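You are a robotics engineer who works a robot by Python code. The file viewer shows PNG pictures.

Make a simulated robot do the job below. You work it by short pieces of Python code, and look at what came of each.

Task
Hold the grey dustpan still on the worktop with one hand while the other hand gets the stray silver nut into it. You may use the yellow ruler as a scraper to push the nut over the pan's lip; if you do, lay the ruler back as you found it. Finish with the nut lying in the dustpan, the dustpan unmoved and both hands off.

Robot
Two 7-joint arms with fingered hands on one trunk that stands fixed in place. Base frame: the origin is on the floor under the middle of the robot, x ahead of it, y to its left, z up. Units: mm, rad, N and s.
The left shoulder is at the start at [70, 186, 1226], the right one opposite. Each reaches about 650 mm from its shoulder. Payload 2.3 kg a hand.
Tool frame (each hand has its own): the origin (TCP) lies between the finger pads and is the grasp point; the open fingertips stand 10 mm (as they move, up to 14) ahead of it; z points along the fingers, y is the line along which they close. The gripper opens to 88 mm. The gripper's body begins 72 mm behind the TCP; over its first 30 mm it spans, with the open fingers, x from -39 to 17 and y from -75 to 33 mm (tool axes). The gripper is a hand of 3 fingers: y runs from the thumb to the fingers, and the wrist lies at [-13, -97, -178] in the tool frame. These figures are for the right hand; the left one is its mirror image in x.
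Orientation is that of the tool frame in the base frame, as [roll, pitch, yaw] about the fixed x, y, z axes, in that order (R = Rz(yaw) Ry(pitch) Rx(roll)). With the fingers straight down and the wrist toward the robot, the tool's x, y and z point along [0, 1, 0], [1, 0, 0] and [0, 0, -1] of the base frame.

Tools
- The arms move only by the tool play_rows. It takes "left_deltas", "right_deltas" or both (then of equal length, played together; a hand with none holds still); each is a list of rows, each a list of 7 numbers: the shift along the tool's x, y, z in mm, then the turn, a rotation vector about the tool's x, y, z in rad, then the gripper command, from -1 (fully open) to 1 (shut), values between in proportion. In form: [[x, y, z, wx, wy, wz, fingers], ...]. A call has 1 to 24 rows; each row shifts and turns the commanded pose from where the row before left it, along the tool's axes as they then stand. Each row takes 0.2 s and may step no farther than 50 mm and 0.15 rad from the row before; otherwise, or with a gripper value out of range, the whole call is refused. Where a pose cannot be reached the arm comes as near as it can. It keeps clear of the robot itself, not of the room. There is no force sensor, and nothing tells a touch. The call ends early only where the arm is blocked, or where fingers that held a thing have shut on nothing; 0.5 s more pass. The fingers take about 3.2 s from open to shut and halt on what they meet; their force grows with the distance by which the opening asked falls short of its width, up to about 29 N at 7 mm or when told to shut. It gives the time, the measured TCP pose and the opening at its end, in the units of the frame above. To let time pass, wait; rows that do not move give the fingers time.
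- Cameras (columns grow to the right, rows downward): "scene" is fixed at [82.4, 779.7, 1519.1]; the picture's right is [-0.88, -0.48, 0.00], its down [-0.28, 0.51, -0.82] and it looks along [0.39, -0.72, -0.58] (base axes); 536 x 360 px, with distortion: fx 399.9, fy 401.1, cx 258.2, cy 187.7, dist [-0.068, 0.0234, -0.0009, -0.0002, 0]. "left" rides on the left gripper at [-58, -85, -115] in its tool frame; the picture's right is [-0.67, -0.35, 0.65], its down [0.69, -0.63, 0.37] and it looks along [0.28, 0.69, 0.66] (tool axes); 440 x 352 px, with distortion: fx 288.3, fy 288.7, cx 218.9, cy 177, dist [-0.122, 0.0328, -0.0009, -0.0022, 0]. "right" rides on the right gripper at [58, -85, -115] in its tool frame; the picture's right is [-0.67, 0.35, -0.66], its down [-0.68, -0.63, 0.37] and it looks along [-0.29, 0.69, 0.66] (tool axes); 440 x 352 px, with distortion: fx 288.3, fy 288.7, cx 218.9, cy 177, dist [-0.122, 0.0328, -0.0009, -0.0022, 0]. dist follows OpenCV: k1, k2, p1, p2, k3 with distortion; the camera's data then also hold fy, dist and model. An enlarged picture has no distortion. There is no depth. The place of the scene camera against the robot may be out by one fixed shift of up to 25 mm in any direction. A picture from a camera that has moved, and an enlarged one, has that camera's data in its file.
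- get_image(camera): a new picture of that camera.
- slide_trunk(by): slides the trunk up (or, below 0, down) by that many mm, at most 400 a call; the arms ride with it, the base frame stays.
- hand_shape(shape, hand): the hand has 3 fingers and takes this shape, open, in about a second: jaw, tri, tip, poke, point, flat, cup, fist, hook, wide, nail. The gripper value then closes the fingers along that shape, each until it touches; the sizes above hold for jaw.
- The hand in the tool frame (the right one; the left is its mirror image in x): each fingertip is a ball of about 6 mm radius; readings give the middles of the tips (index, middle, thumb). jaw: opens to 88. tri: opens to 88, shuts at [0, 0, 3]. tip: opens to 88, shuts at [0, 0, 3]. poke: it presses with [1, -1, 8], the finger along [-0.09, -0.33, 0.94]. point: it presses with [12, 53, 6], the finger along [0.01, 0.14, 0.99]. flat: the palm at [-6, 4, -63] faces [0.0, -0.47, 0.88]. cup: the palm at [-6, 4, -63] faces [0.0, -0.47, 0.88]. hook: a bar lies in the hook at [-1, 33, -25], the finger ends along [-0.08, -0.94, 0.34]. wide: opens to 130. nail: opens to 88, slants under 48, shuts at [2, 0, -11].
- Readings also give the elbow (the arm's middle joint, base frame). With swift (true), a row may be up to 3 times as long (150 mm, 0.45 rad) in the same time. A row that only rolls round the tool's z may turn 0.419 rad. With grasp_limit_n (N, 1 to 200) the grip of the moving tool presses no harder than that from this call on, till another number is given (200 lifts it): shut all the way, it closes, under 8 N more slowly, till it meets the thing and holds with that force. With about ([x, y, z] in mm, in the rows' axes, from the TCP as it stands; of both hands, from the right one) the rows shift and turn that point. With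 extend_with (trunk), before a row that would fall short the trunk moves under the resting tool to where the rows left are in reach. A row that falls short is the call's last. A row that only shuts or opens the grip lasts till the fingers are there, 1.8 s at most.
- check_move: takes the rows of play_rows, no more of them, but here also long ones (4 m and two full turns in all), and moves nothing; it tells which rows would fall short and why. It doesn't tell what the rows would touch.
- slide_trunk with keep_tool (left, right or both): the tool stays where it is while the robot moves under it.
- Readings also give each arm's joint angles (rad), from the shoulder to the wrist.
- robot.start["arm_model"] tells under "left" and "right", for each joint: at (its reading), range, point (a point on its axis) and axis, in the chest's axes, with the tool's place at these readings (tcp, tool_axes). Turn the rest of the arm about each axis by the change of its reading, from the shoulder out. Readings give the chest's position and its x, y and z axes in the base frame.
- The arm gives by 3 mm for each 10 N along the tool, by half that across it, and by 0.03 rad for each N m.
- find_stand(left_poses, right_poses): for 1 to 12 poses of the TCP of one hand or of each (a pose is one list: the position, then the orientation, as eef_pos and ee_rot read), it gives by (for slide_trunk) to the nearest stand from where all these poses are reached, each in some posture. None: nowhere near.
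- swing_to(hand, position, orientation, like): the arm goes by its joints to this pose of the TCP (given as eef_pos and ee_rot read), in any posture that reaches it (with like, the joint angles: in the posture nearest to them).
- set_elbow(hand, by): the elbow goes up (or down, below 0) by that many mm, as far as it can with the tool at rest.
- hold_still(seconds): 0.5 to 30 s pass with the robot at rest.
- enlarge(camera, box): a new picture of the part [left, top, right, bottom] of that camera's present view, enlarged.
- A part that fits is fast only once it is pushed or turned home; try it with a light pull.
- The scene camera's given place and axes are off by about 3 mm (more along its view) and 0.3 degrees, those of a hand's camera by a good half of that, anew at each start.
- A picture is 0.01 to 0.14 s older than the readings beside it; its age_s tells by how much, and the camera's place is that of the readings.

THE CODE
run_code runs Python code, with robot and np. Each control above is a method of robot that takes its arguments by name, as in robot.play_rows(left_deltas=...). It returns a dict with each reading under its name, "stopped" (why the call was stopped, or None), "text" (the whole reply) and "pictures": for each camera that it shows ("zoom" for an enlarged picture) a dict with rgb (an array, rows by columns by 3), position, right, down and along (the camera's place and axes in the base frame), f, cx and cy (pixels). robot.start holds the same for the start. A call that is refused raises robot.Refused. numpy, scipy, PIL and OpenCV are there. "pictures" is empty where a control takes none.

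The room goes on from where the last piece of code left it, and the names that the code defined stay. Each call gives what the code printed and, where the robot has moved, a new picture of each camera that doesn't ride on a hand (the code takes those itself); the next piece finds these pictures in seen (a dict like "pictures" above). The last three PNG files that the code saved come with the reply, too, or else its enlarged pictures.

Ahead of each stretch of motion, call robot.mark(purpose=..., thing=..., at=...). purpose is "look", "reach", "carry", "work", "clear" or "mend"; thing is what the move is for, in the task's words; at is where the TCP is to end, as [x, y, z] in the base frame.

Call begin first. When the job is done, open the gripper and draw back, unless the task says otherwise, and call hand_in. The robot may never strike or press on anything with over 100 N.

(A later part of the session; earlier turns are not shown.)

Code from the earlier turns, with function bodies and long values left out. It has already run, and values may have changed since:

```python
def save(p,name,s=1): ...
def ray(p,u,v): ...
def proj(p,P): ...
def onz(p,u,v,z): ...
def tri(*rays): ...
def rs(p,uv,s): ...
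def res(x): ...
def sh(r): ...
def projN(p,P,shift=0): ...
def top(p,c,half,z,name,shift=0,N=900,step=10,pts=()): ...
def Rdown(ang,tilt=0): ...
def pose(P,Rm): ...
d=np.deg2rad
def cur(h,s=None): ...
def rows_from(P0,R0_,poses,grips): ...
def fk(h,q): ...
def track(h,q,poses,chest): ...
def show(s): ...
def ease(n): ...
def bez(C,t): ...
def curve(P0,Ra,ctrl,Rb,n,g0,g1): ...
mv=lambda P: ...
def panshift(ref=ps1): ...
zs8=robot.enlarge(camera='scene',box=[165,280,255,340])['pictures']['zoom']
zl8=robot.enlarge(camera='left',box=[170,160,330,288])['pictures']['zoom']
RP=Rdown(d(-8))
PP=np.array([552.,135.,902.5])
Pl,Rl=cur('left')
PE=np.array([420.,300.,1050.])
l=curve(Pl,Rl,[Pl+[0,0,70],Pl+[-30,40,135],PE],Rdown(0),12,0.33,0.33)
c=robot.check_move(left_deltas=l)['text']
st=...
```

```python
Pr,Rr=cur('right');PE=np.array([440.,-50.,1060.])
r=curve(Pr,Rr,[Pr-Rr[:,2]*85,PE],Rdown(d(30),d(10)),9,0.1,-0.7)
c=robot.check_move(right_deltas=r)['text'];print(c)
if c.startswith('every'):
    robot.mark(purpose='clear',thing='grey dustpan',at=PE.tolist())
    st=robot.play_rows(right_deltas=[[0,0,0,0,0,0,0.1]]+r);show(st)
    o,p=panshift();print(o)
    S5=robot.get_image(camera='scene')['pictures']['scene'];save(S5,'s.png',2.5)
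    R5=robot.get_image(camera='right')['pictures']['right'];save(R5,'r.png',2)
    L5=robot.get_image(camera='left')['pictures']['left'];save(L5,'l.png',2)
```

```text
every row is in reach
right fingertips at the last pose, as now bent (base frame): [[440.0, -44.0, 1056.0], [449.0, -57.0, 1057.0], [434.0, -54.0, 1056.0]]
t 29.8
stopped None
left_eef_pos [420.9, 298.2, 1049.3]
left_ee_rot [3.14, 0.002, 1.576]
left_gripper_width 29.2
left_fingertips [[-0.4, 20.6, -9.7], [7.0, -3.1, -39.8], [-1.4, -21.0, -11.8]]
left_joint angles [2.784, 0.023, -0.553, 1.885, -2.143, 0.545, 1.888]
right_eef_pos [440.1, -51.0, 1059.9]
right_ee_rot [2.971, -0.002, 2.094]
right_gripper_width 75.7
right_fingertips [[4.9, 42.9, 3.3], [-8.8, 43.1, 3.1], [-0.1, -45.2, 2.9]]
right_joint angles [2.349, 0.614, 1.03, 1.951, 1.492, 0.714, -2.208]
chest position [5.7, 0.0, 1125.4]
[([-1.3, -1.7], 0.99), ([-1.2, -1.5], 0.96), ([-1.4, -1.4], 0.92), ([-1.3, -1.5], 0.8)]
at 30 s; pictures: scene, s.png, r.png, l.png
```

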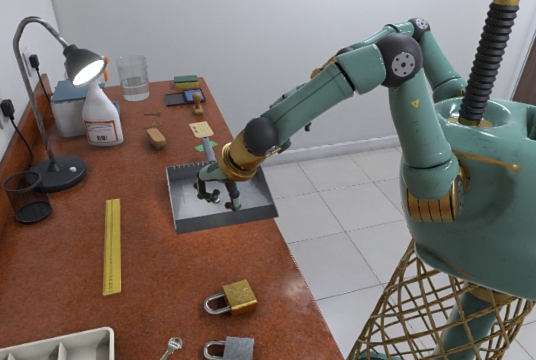

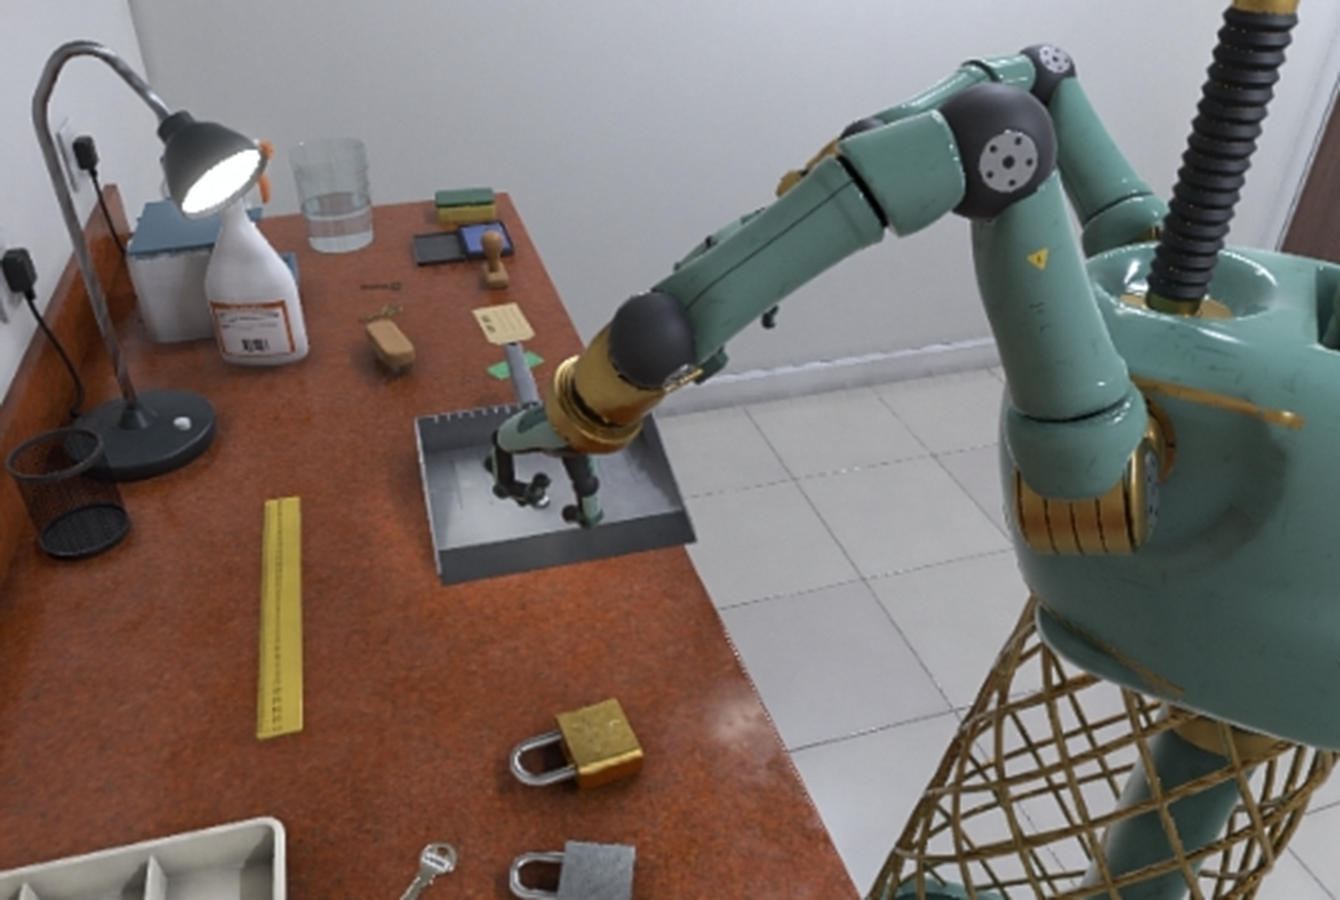

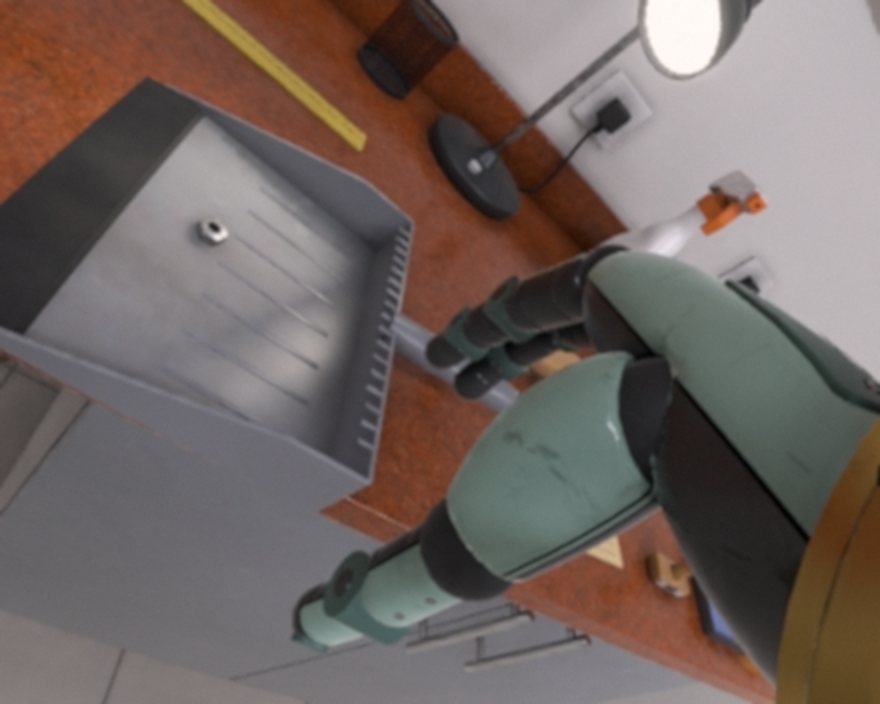

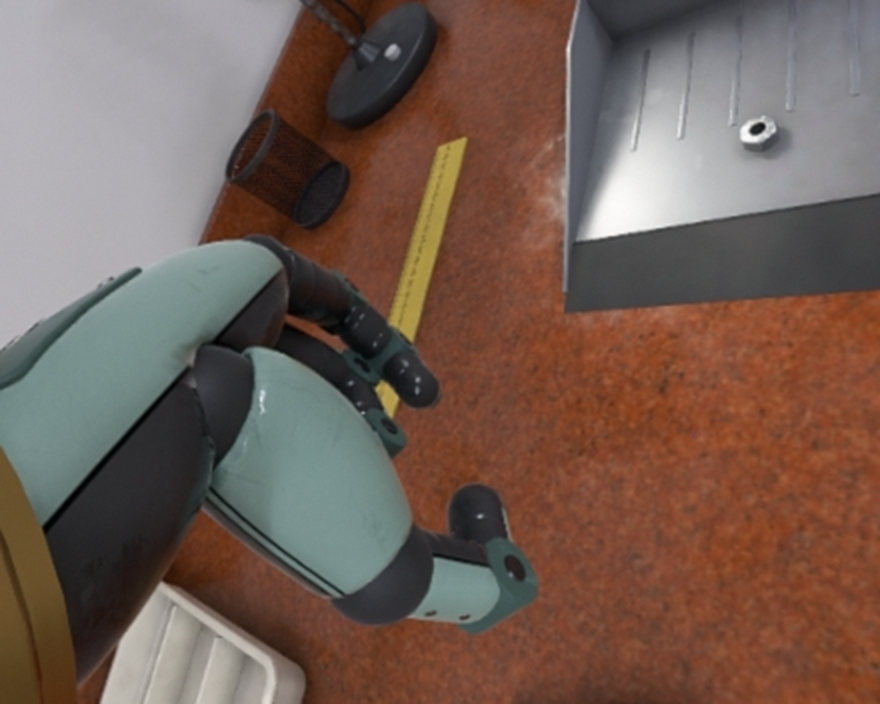

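Request:
hand_in()

```text
Handed in.
```

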